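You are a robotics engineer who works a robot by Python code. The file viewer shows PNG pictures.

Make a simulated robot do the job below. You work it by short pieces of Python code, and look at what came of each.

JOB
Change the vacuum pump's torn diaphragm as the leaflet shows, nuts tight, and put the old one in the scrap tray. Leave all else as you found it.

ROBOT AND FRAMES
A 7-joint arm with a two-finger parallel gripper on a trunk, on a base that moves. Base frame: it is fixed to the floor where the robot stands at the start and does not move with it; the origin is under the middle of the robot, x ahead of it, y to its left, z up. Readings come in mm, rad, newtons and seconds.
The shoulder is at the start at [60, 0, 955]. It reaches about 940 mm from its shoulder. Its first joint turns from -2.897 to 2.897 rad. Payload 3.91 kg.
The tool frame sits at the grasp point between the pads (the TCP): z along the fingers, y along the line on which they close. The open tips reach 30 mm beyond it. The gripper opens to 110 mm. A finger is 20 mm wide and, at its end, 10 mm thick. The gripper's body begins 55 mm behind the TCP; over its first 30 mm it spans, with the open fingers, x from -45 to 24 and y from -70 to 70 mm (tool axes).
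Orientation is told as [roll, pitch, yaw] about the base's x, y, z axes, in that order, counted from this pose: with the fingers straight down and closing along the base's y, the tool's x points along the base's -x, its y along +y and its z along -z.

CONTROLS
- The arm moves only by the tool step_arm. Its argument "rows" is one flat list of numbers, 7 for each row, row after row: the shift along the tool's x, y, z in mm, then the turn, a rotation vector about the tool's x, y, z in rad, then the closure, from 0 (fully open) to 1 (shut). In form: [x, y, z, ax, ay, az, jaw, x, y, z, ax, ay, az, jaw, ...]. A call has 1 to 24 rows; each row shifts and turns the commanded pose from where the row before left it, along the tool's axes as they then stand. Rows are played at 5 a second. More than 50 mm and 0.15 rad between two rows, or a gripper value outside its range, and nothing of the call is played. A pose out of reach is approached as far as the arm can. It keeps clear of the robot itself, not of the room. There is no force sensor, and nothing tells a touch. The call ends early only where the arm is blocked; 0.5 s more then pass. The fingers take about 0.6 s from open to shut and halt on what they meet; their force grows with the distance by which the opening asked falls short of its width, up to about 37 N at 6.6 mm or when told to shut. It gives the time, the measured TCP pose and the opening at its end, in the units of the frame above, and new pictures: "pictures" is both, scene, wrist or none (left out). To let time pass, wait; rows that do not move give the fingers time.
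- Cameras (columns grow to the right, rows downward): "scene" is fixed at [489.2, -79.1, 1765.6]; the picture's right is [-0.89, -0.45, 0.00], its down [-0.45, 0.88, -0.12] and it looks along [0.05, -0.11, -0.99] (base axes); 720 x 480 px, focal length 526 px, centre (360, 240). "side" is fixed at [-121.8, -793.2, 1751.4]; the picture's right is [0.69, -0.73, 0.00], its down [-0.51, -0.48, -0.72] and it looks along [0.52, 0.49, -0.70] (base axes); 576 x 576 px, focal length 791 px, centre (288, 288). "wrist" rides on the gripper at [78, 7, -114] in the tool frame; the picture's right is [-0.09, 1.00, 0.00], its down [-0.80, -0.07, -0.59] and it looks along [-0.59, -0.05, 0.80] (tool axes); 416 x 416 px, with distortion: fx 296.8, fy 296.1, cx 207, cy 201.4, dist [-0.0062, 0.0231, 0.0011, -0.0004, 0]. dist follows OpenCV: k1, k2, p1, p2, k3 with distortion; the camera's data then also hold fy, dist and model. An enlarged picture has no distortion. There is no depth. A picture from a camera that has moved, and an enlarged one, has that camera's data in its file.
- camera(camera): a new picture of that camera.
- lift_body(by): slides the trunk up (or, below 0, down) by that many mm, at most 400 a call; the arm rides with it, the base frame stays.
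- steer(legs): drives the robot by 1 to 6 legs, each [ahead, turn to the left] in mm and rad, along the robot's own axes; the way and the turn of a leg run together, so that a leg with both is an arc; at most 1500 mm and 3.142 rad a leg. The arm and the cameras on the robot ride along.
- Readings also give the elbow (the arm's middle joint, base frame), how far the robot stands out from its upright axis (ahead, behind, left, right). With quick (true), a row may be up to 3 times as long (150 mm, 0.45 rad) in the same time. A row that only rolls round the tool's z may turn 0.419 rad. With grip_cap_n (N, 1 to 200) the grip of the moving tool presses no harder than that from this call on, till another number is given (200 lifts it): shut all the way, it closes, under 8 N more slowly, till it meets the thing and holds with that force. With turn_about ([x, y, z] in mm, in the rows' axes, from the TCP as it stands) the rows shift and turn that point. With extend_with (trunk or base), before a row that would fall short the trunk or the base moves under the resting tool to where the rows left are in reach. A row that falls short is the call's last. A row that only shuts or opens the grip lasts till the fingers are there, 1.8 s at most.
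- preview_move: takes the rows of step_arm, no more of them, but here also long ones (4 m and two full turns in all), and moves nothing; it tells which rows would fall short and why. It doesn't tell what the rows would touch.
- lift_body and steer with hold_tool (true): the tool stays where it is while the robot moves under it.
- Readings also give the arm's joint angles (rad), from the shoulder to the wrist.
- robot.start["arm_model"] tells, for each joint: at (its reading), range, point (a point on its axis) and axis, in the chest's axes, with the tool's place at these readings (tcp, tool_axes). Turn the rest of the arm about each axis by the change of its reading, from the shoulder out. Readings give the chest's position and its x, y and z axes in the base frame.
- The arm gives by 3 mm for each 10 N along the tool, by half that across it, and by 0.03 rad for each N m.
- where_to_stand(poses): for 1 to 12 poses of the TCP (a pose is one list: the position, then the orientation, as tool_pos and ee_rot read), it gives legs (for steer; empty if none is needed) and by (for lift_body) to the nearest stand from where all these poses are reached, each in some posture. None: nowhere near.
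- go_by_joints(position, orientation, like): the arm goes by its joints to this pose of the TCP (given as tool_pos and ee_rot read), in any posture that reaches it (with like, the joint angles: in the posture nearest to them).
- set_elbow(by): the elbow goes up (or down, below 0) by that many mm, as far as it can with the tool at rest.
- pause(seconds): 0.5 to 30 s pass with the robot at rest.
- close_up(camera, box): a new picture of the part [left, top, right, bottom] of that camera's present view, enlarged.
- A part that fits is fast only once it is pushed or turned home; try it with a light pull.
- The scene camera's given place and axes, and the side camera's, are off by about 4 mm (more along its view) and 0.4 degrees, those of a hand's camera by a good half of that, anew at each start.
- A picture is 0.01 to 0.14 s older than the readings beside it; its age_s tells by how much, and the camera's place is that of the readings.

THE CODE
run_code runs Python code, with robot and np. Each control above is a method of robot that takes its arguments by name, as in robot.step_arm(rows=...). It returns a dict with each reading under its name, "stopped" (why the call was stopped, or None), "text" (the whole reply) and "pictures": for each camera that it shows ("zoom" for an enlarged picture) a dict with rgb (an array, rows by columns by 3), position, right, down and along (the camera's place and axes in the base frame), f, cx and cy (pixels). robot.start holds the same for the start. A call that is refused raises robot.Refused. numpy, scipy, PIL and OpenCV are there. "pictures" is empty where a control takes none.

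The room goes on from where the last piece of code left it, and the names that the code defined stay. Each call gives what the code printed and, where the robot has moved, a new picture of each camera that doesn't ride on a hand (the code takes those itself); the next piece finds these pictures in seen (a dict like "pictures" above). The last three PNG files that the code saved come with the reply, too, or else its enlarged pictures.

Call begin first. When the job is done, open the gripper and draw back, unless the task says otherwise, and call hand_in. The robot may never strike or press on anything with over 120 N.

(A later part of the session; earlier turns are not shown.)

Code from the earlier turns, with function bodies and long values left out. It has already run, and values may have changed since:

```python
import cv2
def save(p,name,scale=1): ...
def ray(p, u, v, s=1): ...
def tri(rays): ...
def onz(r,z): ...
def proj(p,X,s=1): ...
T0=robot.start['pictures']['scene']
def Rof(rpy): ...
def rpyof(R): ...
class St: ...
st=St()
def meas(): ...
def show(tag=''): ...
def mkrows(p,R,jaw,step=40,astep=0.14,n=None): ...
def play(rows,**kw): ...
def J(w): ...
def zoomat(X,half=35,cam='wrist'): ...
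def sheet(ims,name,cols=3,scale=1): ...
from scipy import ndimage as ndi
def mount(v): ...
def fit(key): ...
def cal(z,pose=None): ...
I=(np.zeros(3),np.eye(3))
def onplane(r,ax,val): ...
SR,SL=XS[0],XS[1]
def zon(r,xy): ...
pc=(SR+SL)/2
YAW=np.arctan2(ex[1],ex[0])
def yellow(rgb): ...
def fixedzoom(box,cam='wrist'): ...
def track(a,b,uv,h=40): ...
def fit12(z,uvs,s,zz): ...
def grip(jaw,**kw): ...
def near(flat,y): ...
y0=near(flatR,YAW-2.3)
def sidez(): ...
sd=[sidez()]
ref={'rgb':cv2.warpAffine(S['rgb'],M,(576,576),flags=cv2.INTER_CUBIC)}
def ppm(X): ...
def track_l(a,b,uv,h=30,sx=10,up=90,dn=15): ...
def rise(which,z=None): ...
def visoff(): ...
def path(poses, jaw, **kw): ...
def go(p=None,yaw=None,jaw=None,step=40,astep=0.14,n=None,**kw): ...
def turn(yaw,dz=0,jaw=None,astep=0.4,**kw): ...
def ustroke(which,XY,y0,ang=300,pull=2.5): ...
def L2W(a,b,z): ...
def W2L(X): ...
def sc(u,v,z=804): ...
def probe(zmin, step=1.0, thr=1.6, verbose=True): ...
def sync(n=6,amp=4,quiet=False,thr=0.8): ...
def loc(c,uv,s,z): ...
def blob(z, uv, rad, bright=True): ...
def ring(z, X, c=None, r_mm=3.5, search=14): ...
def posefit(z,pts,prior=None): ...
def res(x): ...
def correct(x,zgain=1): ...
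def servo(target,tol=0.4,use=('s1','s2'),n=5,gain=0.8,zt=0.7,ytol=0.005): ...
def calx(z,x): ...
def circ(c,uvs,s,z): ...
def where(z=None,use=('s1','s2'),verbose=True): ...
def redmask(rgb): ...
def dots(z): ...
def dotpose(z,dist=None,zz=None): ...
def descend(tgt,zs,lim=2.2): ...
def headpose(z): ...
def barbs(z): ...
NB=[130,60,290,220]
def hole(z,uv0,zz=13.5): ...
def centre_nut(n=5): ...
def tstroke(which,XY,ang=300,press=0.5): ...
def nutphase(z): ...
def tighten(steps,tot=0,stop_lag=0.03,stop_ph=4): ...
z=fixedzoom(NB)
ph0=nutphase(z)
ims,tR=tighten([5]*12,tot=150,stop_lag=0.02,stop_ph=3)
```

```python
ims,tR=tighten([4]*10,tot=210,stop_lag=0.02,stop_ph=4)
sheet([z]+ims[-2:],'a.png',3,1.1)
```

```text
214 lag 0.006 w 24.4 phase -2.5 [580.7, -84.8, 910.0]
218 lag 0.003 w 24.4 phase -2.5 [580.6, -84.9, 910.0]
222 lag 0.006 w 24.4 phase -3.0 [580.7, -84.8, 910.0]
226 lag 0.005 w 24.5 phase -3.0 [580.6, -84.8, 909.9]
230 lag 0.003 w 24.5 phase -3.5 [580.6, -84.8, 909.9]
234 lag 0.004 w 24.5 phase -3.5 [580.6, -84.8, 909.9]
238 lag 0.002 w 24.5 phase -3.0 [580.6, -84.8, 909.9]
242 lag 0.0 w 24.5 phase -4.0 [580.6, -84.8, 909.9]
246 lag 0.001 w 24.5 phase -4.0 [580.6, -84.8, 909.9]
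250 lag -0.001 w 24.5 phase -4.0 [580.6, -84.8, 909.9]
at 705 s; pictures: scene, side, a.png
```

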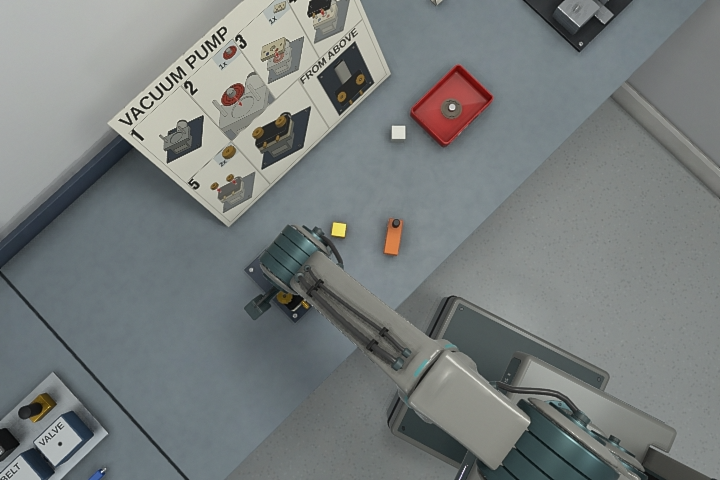

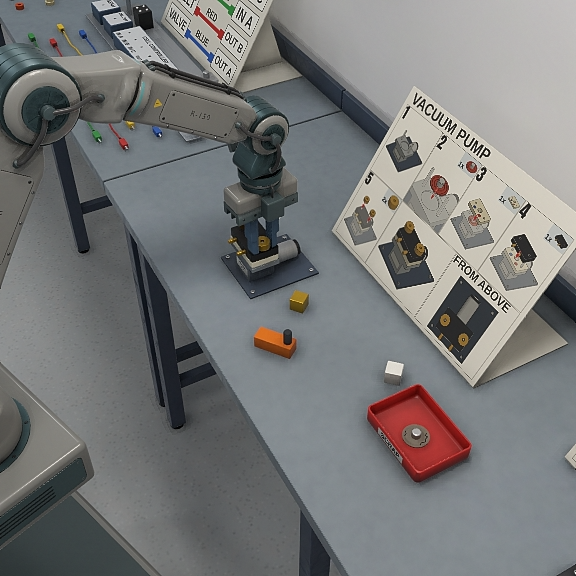

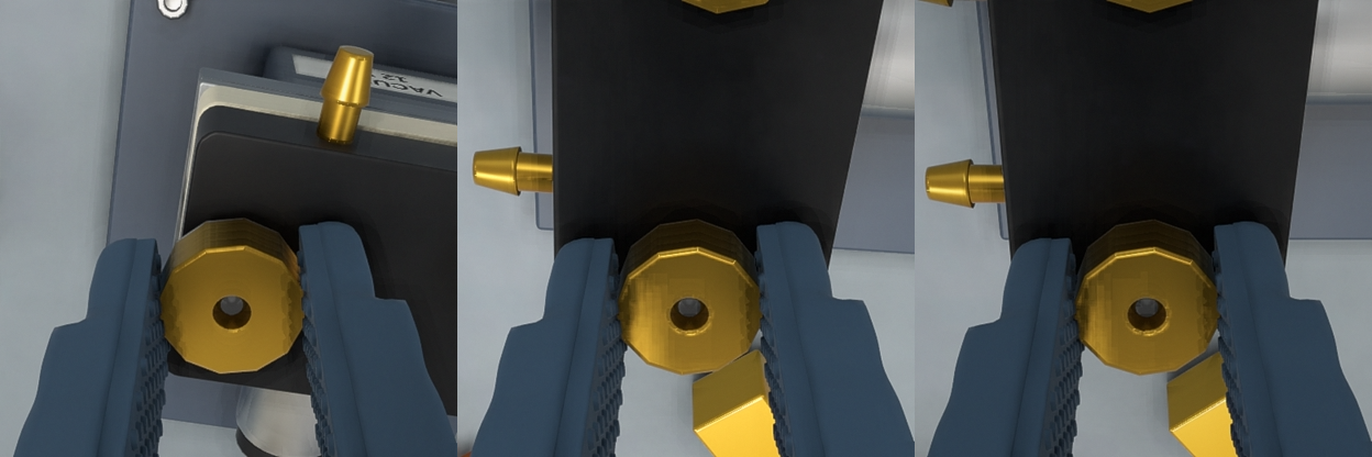

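```python
grip(J(38)); zA=fixedzoom(NB); phA=nutphase(zA); print('released phase',phA); yrel=st.yaw
turn(y0); print(rise('R')); z=fixedzoom(NB); ph=nutphase(z); print('phase at y0',ph); save(sd[-1],'a.png',1.5)
def sliptest(cap,d=10,n=2):
    # align to the flats, grip weakly, turn clockwise, see how far the nut followed
    z=fixedzoom(NB); ph=nutphase(z); turn(st.yaw-np.radians(ph)); 
    p0=nutphase(fixedzoom(NB))
    grip(1,grip_cap_n=cap); st.r=robot.pause(seconds=1.0); w=st.r['width']; out=[]
    for i in range(n):
        turn(st.yaw-np.radians(d/n),astep=0.06); st.r=robot.pause(seconds=0.5); out.append((float(nutphase(fixedzoom(NB))),st.r['width']))
    grip(J(38)); p1=nutphase(fixedzoom(NB))
    print('cap',cap,'phase before',p0,'w',w,out,'after',p1,'nut turned ~',d+(p1-p0))
    return d+(p1-p0)
turn(y0+np.radians(150))
for cap in (4,8): sliptest(cap)
```

```text
released phase -4.5
(np.float64(-0.2), np.float64(0.2), 0.98)
phase at y0 5.0
cap 4 phase before 0.0 w 24.9 [(-5.0, 25.3), (-10.5, 25.7)] after -10.0 nut turned ~ 0.0
cap 8 phase before -1.5 w 25.0 [(-5.5, 25.1), (-9.5, 25.4)] after -10.0 nut turned ~ 1.5
at 723 s; pictures: scene, side, a.png
```

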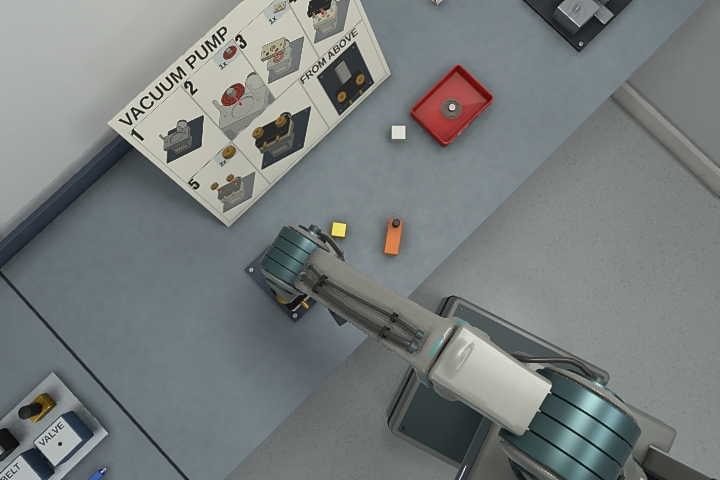

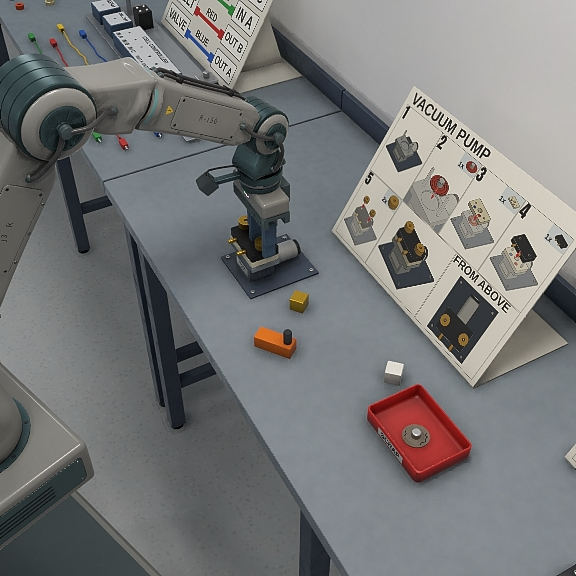

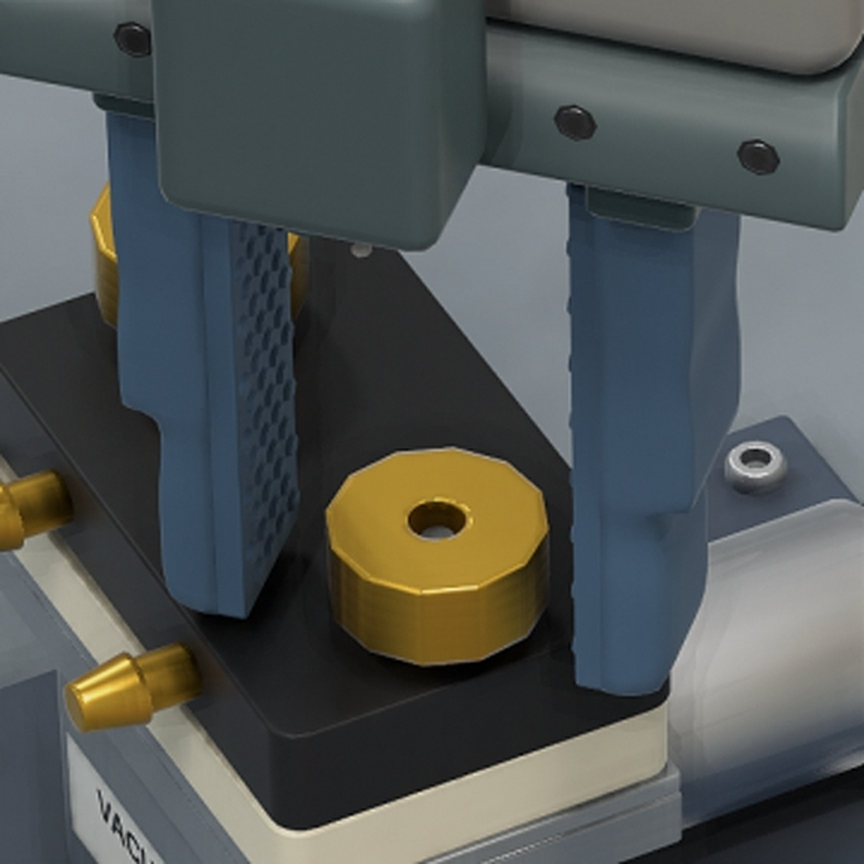

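```python
sliptest(16)
turn(y0); print('R',rise('R'))
go([SR[0],SR[1],935],step=12); go([SL[0],SL[1],935]); go([SL[0],SL[1],910.3],step=8); print('L',rise('L'))
turn(y0+np.radians(270)); tL=0
def drive(cap,maxdeg,step=10,lim=5):
    z=fixedzoom(NB); ph=nutphase(z); turn(st.yaw-np.radians(ph)); p0=nutphase(fixedzoom(NB))
    grip(1,grip_cap_n=cap); st.r=robot.pause(seconds=1.0); t=0; out=[]
    while t<maxdeg:
        turn(st.yaw-np.radians(step),astep=0.06); t+=step; st.r=robot.pause(seconds=0.5); ph=nutphase(fixedzoom(NB)); out.append((t,float(ph),st.r['width']))
        if ph-p0<-lim: break
    grip(J(38)); p1=nutphase(fixedzoom(NB)); print('cap',cap,p0,out,'turned',t+p1-p0); return t+p1-p0
for cap in (4,8):
    tL+=drive(cap,150-tL); print('total',tL)
```

```text
cap 16 phase before -1.5 w 24.5 [(-4.0, 24.7), (-10.0, 25.1)] after -10.0 nut turned ~ 1.5
R (np.float64(-0.2), np.float64(0.2), 0.98)
L (np.float64(0.15), np.float64(0.1), 0.98)
cap 4 0.0 [(10, 0.0, 25.1), (20, -1.0, 25.1), (30, -2.0, 25.1), (40, 0.0, 25.1), (50, -0.5, 25.1), (60, -1.0, 25.1), (70, 0.0, 25.1), (80, 0.0, 25.1), (90, -1.0, 25.1), (100, -2.5, 25.2), (110, -5.5, 25.6)] turned 105.5
total 105.5
cap 8 -1.0 [(10, -4.0, 25.1), (20, -9.5, 25.3)] turned 11.5
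total 117.0
at 765 s; pictures: scene, side, 1323_zoom.png, 1326_zoom.png, 1329_zoom.png
```

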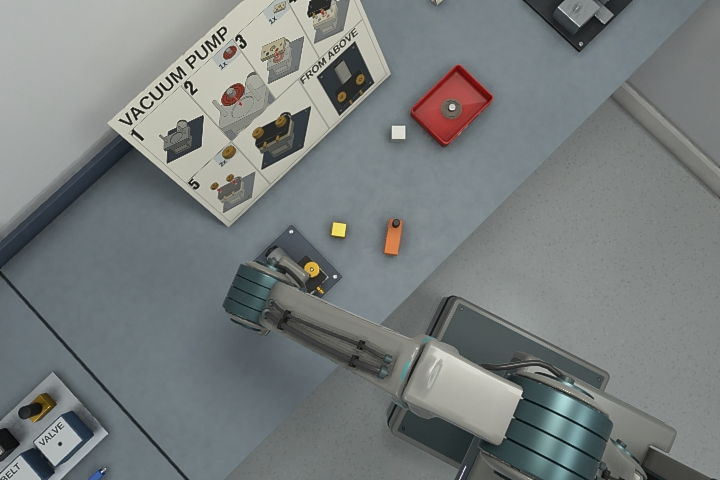

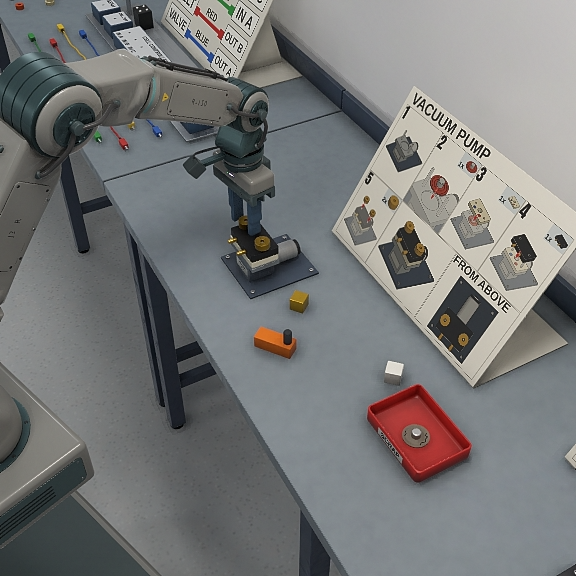

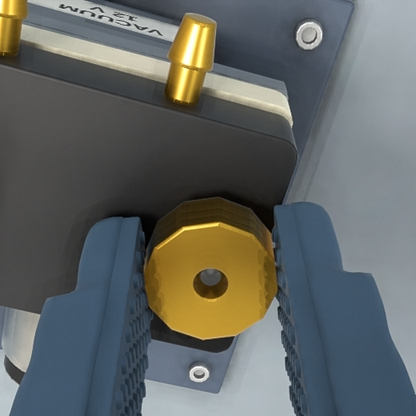

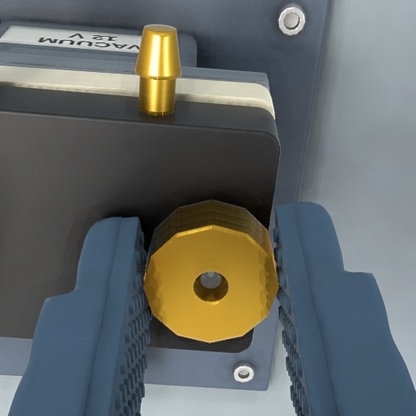

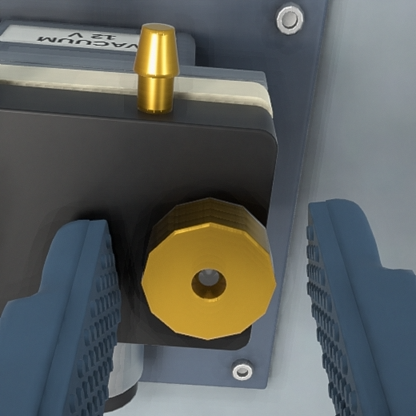

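```python
turn(st.yaw+np.radians(60))
tL+=drive(16,100,step=5,lim=6); print('total',tL)
tL+=drive(200,225-tL,step=5,lim=4); print('total',tL)
turn(y0); print('L',rise('L')); save(sd[-1],'a.png',1.5)
```

```text
cap 16 1.0 [(5, 1.0, 24.8), (10, 0.0, 24.8), (15, 0.0, 24.8), (20, 0.0, 24.8), (25, -0.5, 24.8), (30, -0.5, 24.8), (35, -0.5, 24.8), (40, -0.5, 24.8), (45, -1.5, 24.8), (50, -2.0, 24.8), (55, -2.0, 24.8), (60, -2.5, 24.7), (65, -2.5, 24.7), (70, -4.0, 24.7), (75, -6.5, 25.1)] turned 67.0
total 184.0
cap 200 1.5 [(5, -1.0, 24.2), (10, 0.0, 24.2), (15, -1.0, 24.2), (20, -1.0, 24.2), (25, -1.0, 24.2), (30, -1.0, 24.2), (35, -1.0, 24.2), (40, -1.0, 24.2), (45, -1.0, 24.2)] turned 42.5
total 226.5
L (np.float64(-0.24), np.float64(0.2), 0.98)
at 806 s; pictures: scene, side, a.png
```

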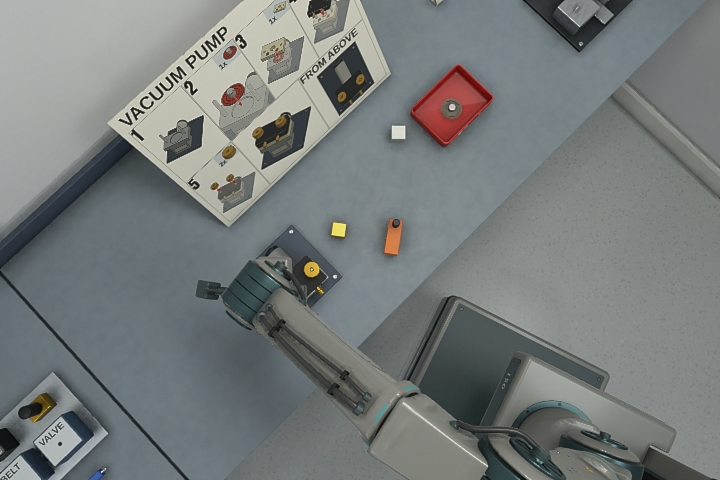

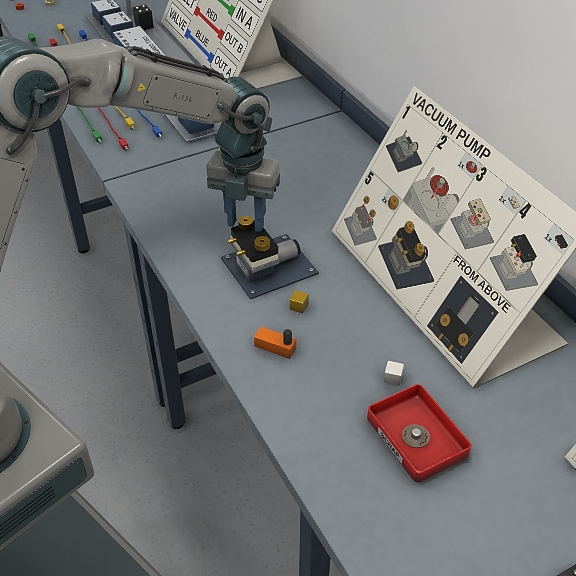

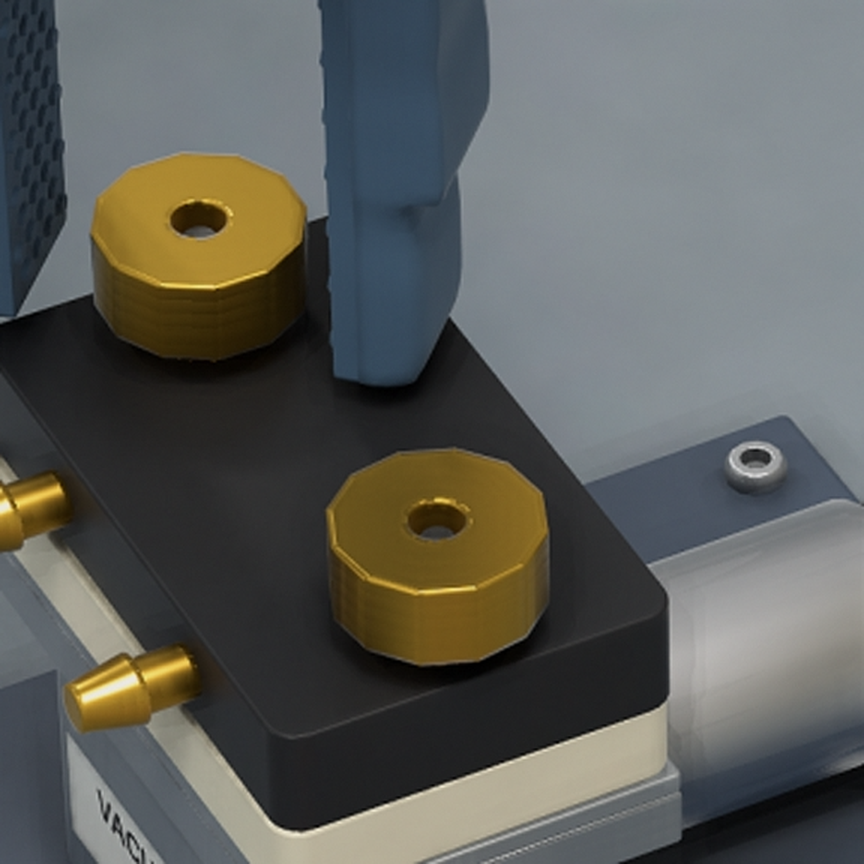

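```python
turn(y0+np.radians(150)); sliptest(16)
turn(y0); print('L',rise('L'))
go([SL[0],SL[1],935],step=12); go([SR[0],SR[1],935]); go([SR[0],SR[1],910.3],step=8); turn(y0+np.radians(150)); sliptest(16)
turn(y0); print('R',rise('R')); save(sd[-1],'a.png',1.5)
```

```text
cap 16 phase before 0.0 w 24.8 [(-3.0, 24.6), (-9.0, 25.2)] after -8.5 nut turned ~ 1.5
L (np.float64(-0.24), np.float64(0.2), 0.98)
cap 16 phase before 0.0 w 24.7 [(-4.0, 24.9), (-10.0, 25.4)] after -9.5 nut turned ~ 0.5
R (np.float64(-0.22), np.float64(0.2), 0.97)
at 830 s; pictures: scene, side, a.png
```

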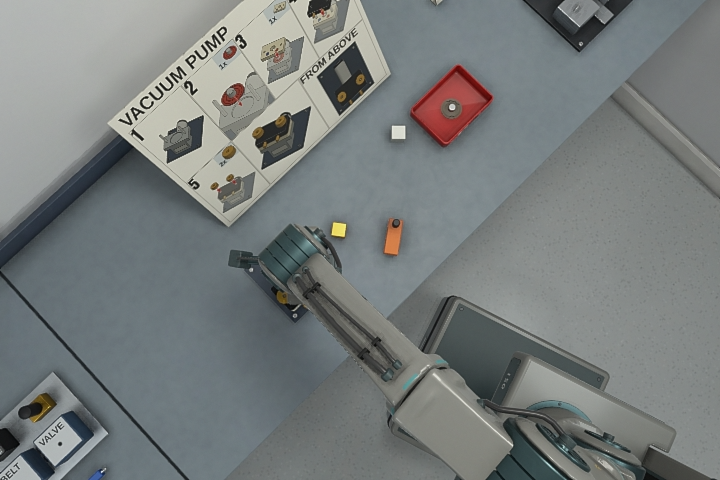

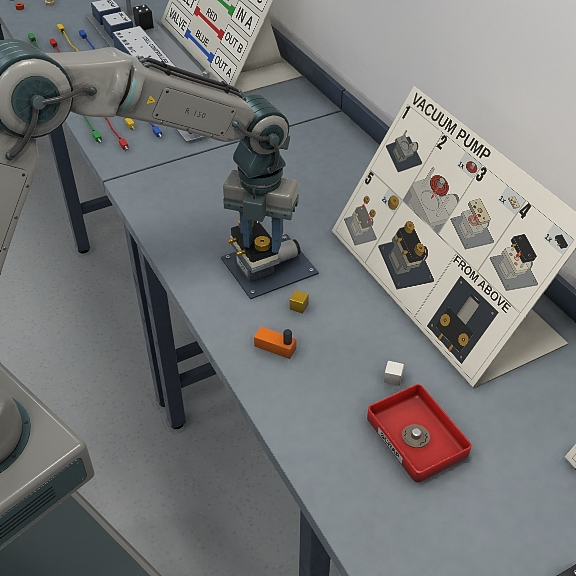

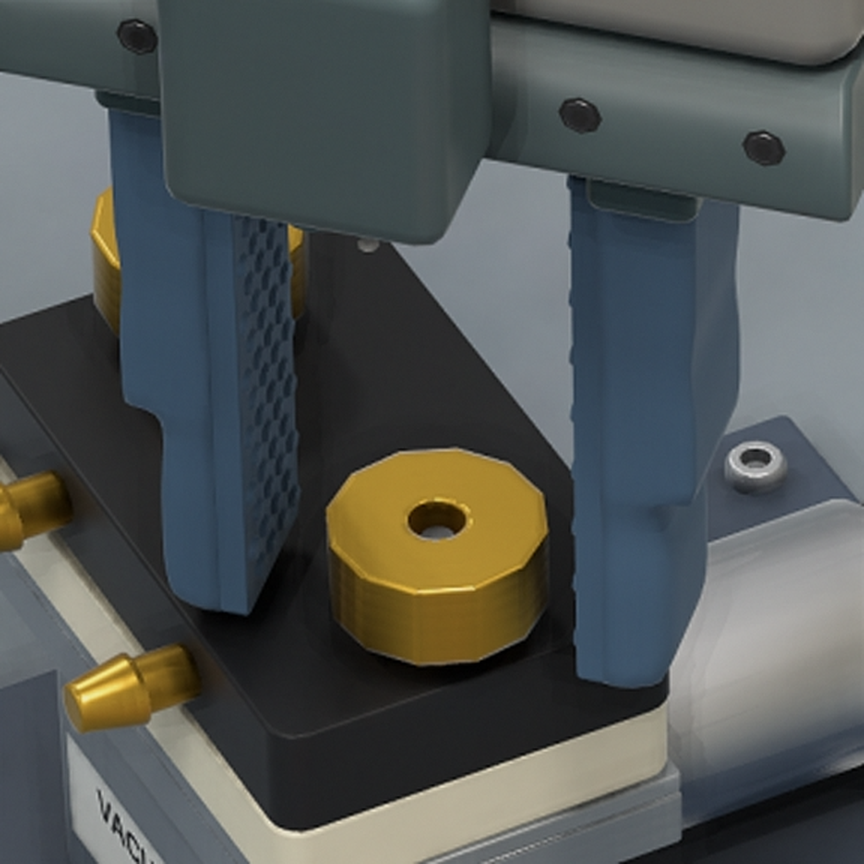

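```python
go([SR[0],SR[1],960],step=15); grip(0,grip_cap_n=200); turn(YAW); go([pc[0],pc[1],1000]); go([454.5,149.3,1000],0.0); st.r=robot.pause(seconds=2); show()
print('R',rise('R'),'L',rise('L'))
save(robot.close_up(camera='side',box=[210,200,330,320])['pictures']['zoom'],'a.png',1.5)
save(robot.close_up(camera='side',box=[280,370,490,490])['pictures']['zoom'],'b.png',1.2)
now=robot.camera(camera='scene')['pictures']['scene']
d=np.abs(cv2.GaussianBlur(now['rgb'].astype(np.float32)-T0['rgb'],(0,0),1)).max(2)
sheet([now['rgb'],np.repeat(np.clip(d*4,0,255).astype(np.uint8)[...,None],3,2)],'c.png',2)
```

```text
t 838.9 pos [ 451.6  149.7 1000. ] rot [0.005, -0.001, 0.001] w 109.8 cmd [ 454.48  149.35 1000.04] q [-0.05  0.14  0.34  1.9  -0.05  1.11  0.41] stop None
R (np.float64(-0.31), np.float64(0.3), 0.97) L (np.float64(-0.3), np.float64(0.2), 0.98)
at 839 s; pictures: scene, side, a.png, b.png, c.png
```

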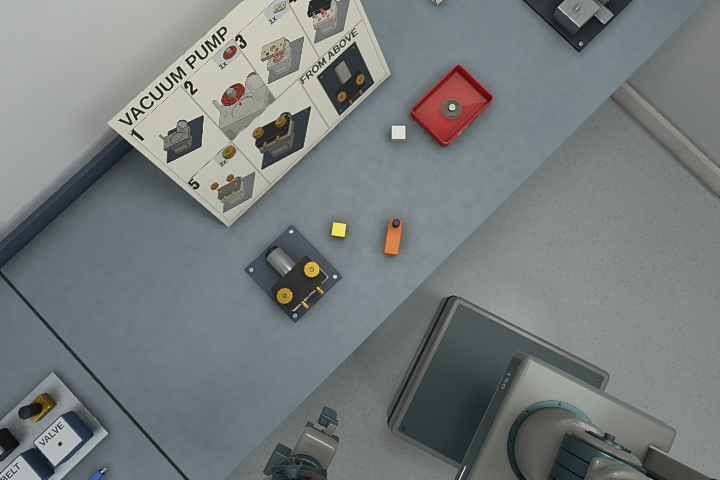

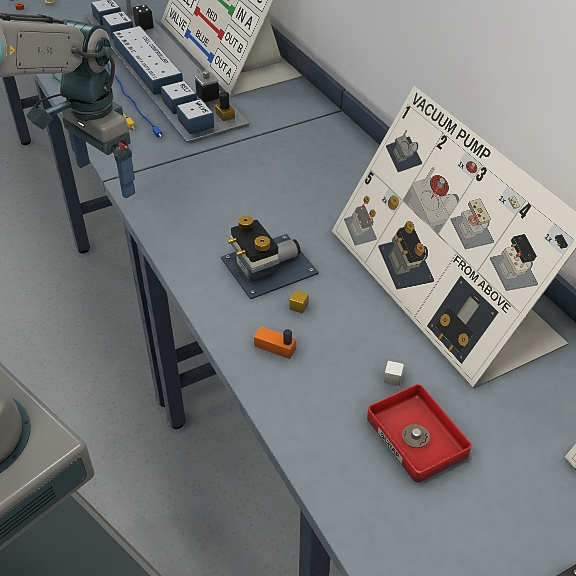

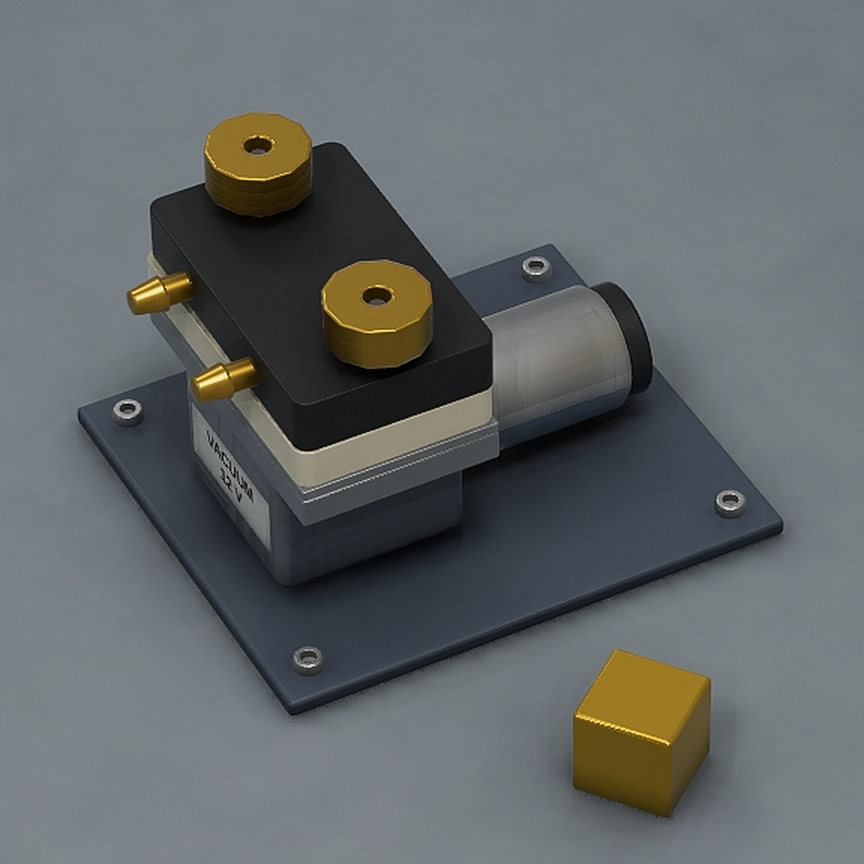

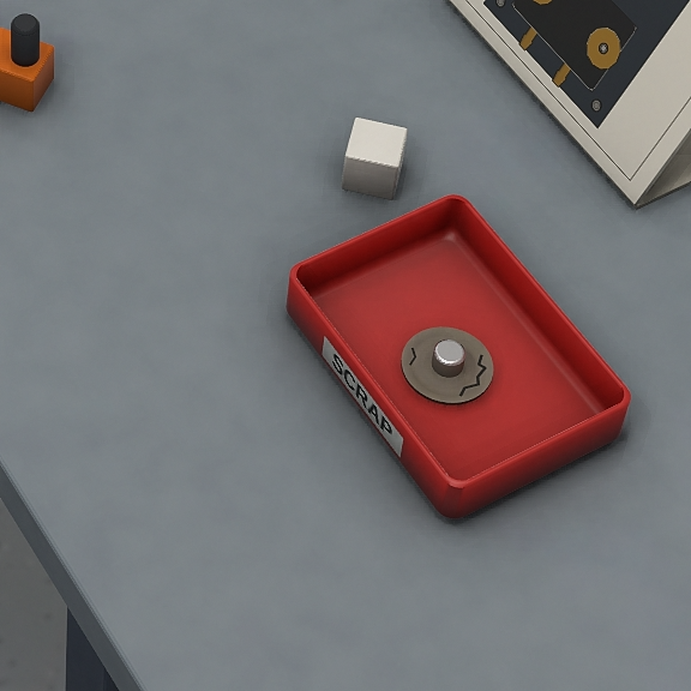

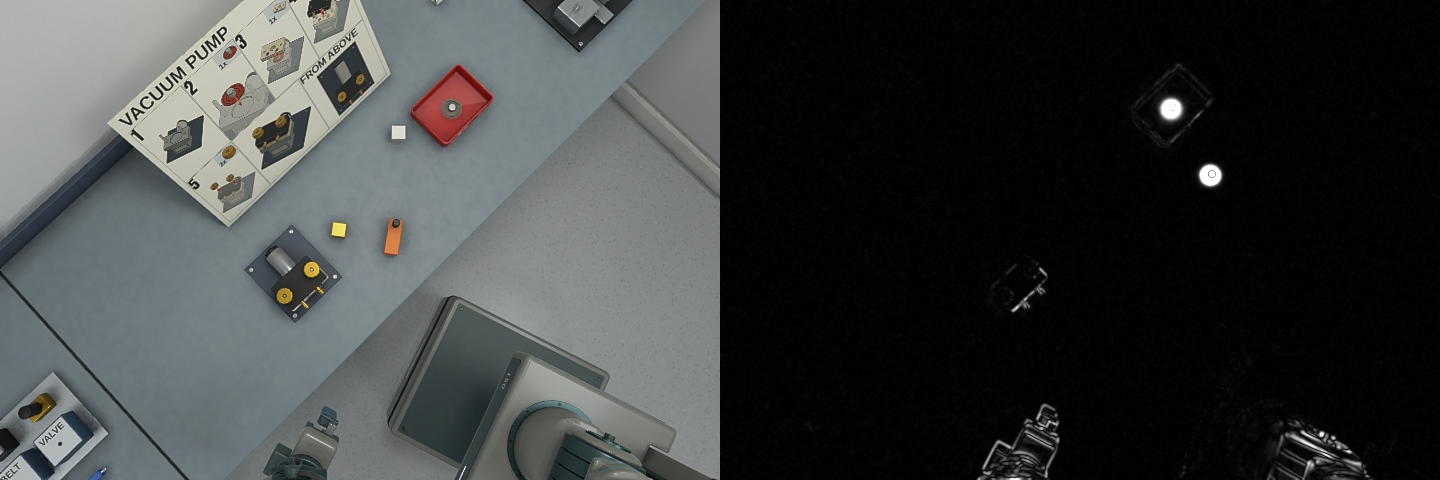

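Request:
hand_in()

```text
Handed in.
```

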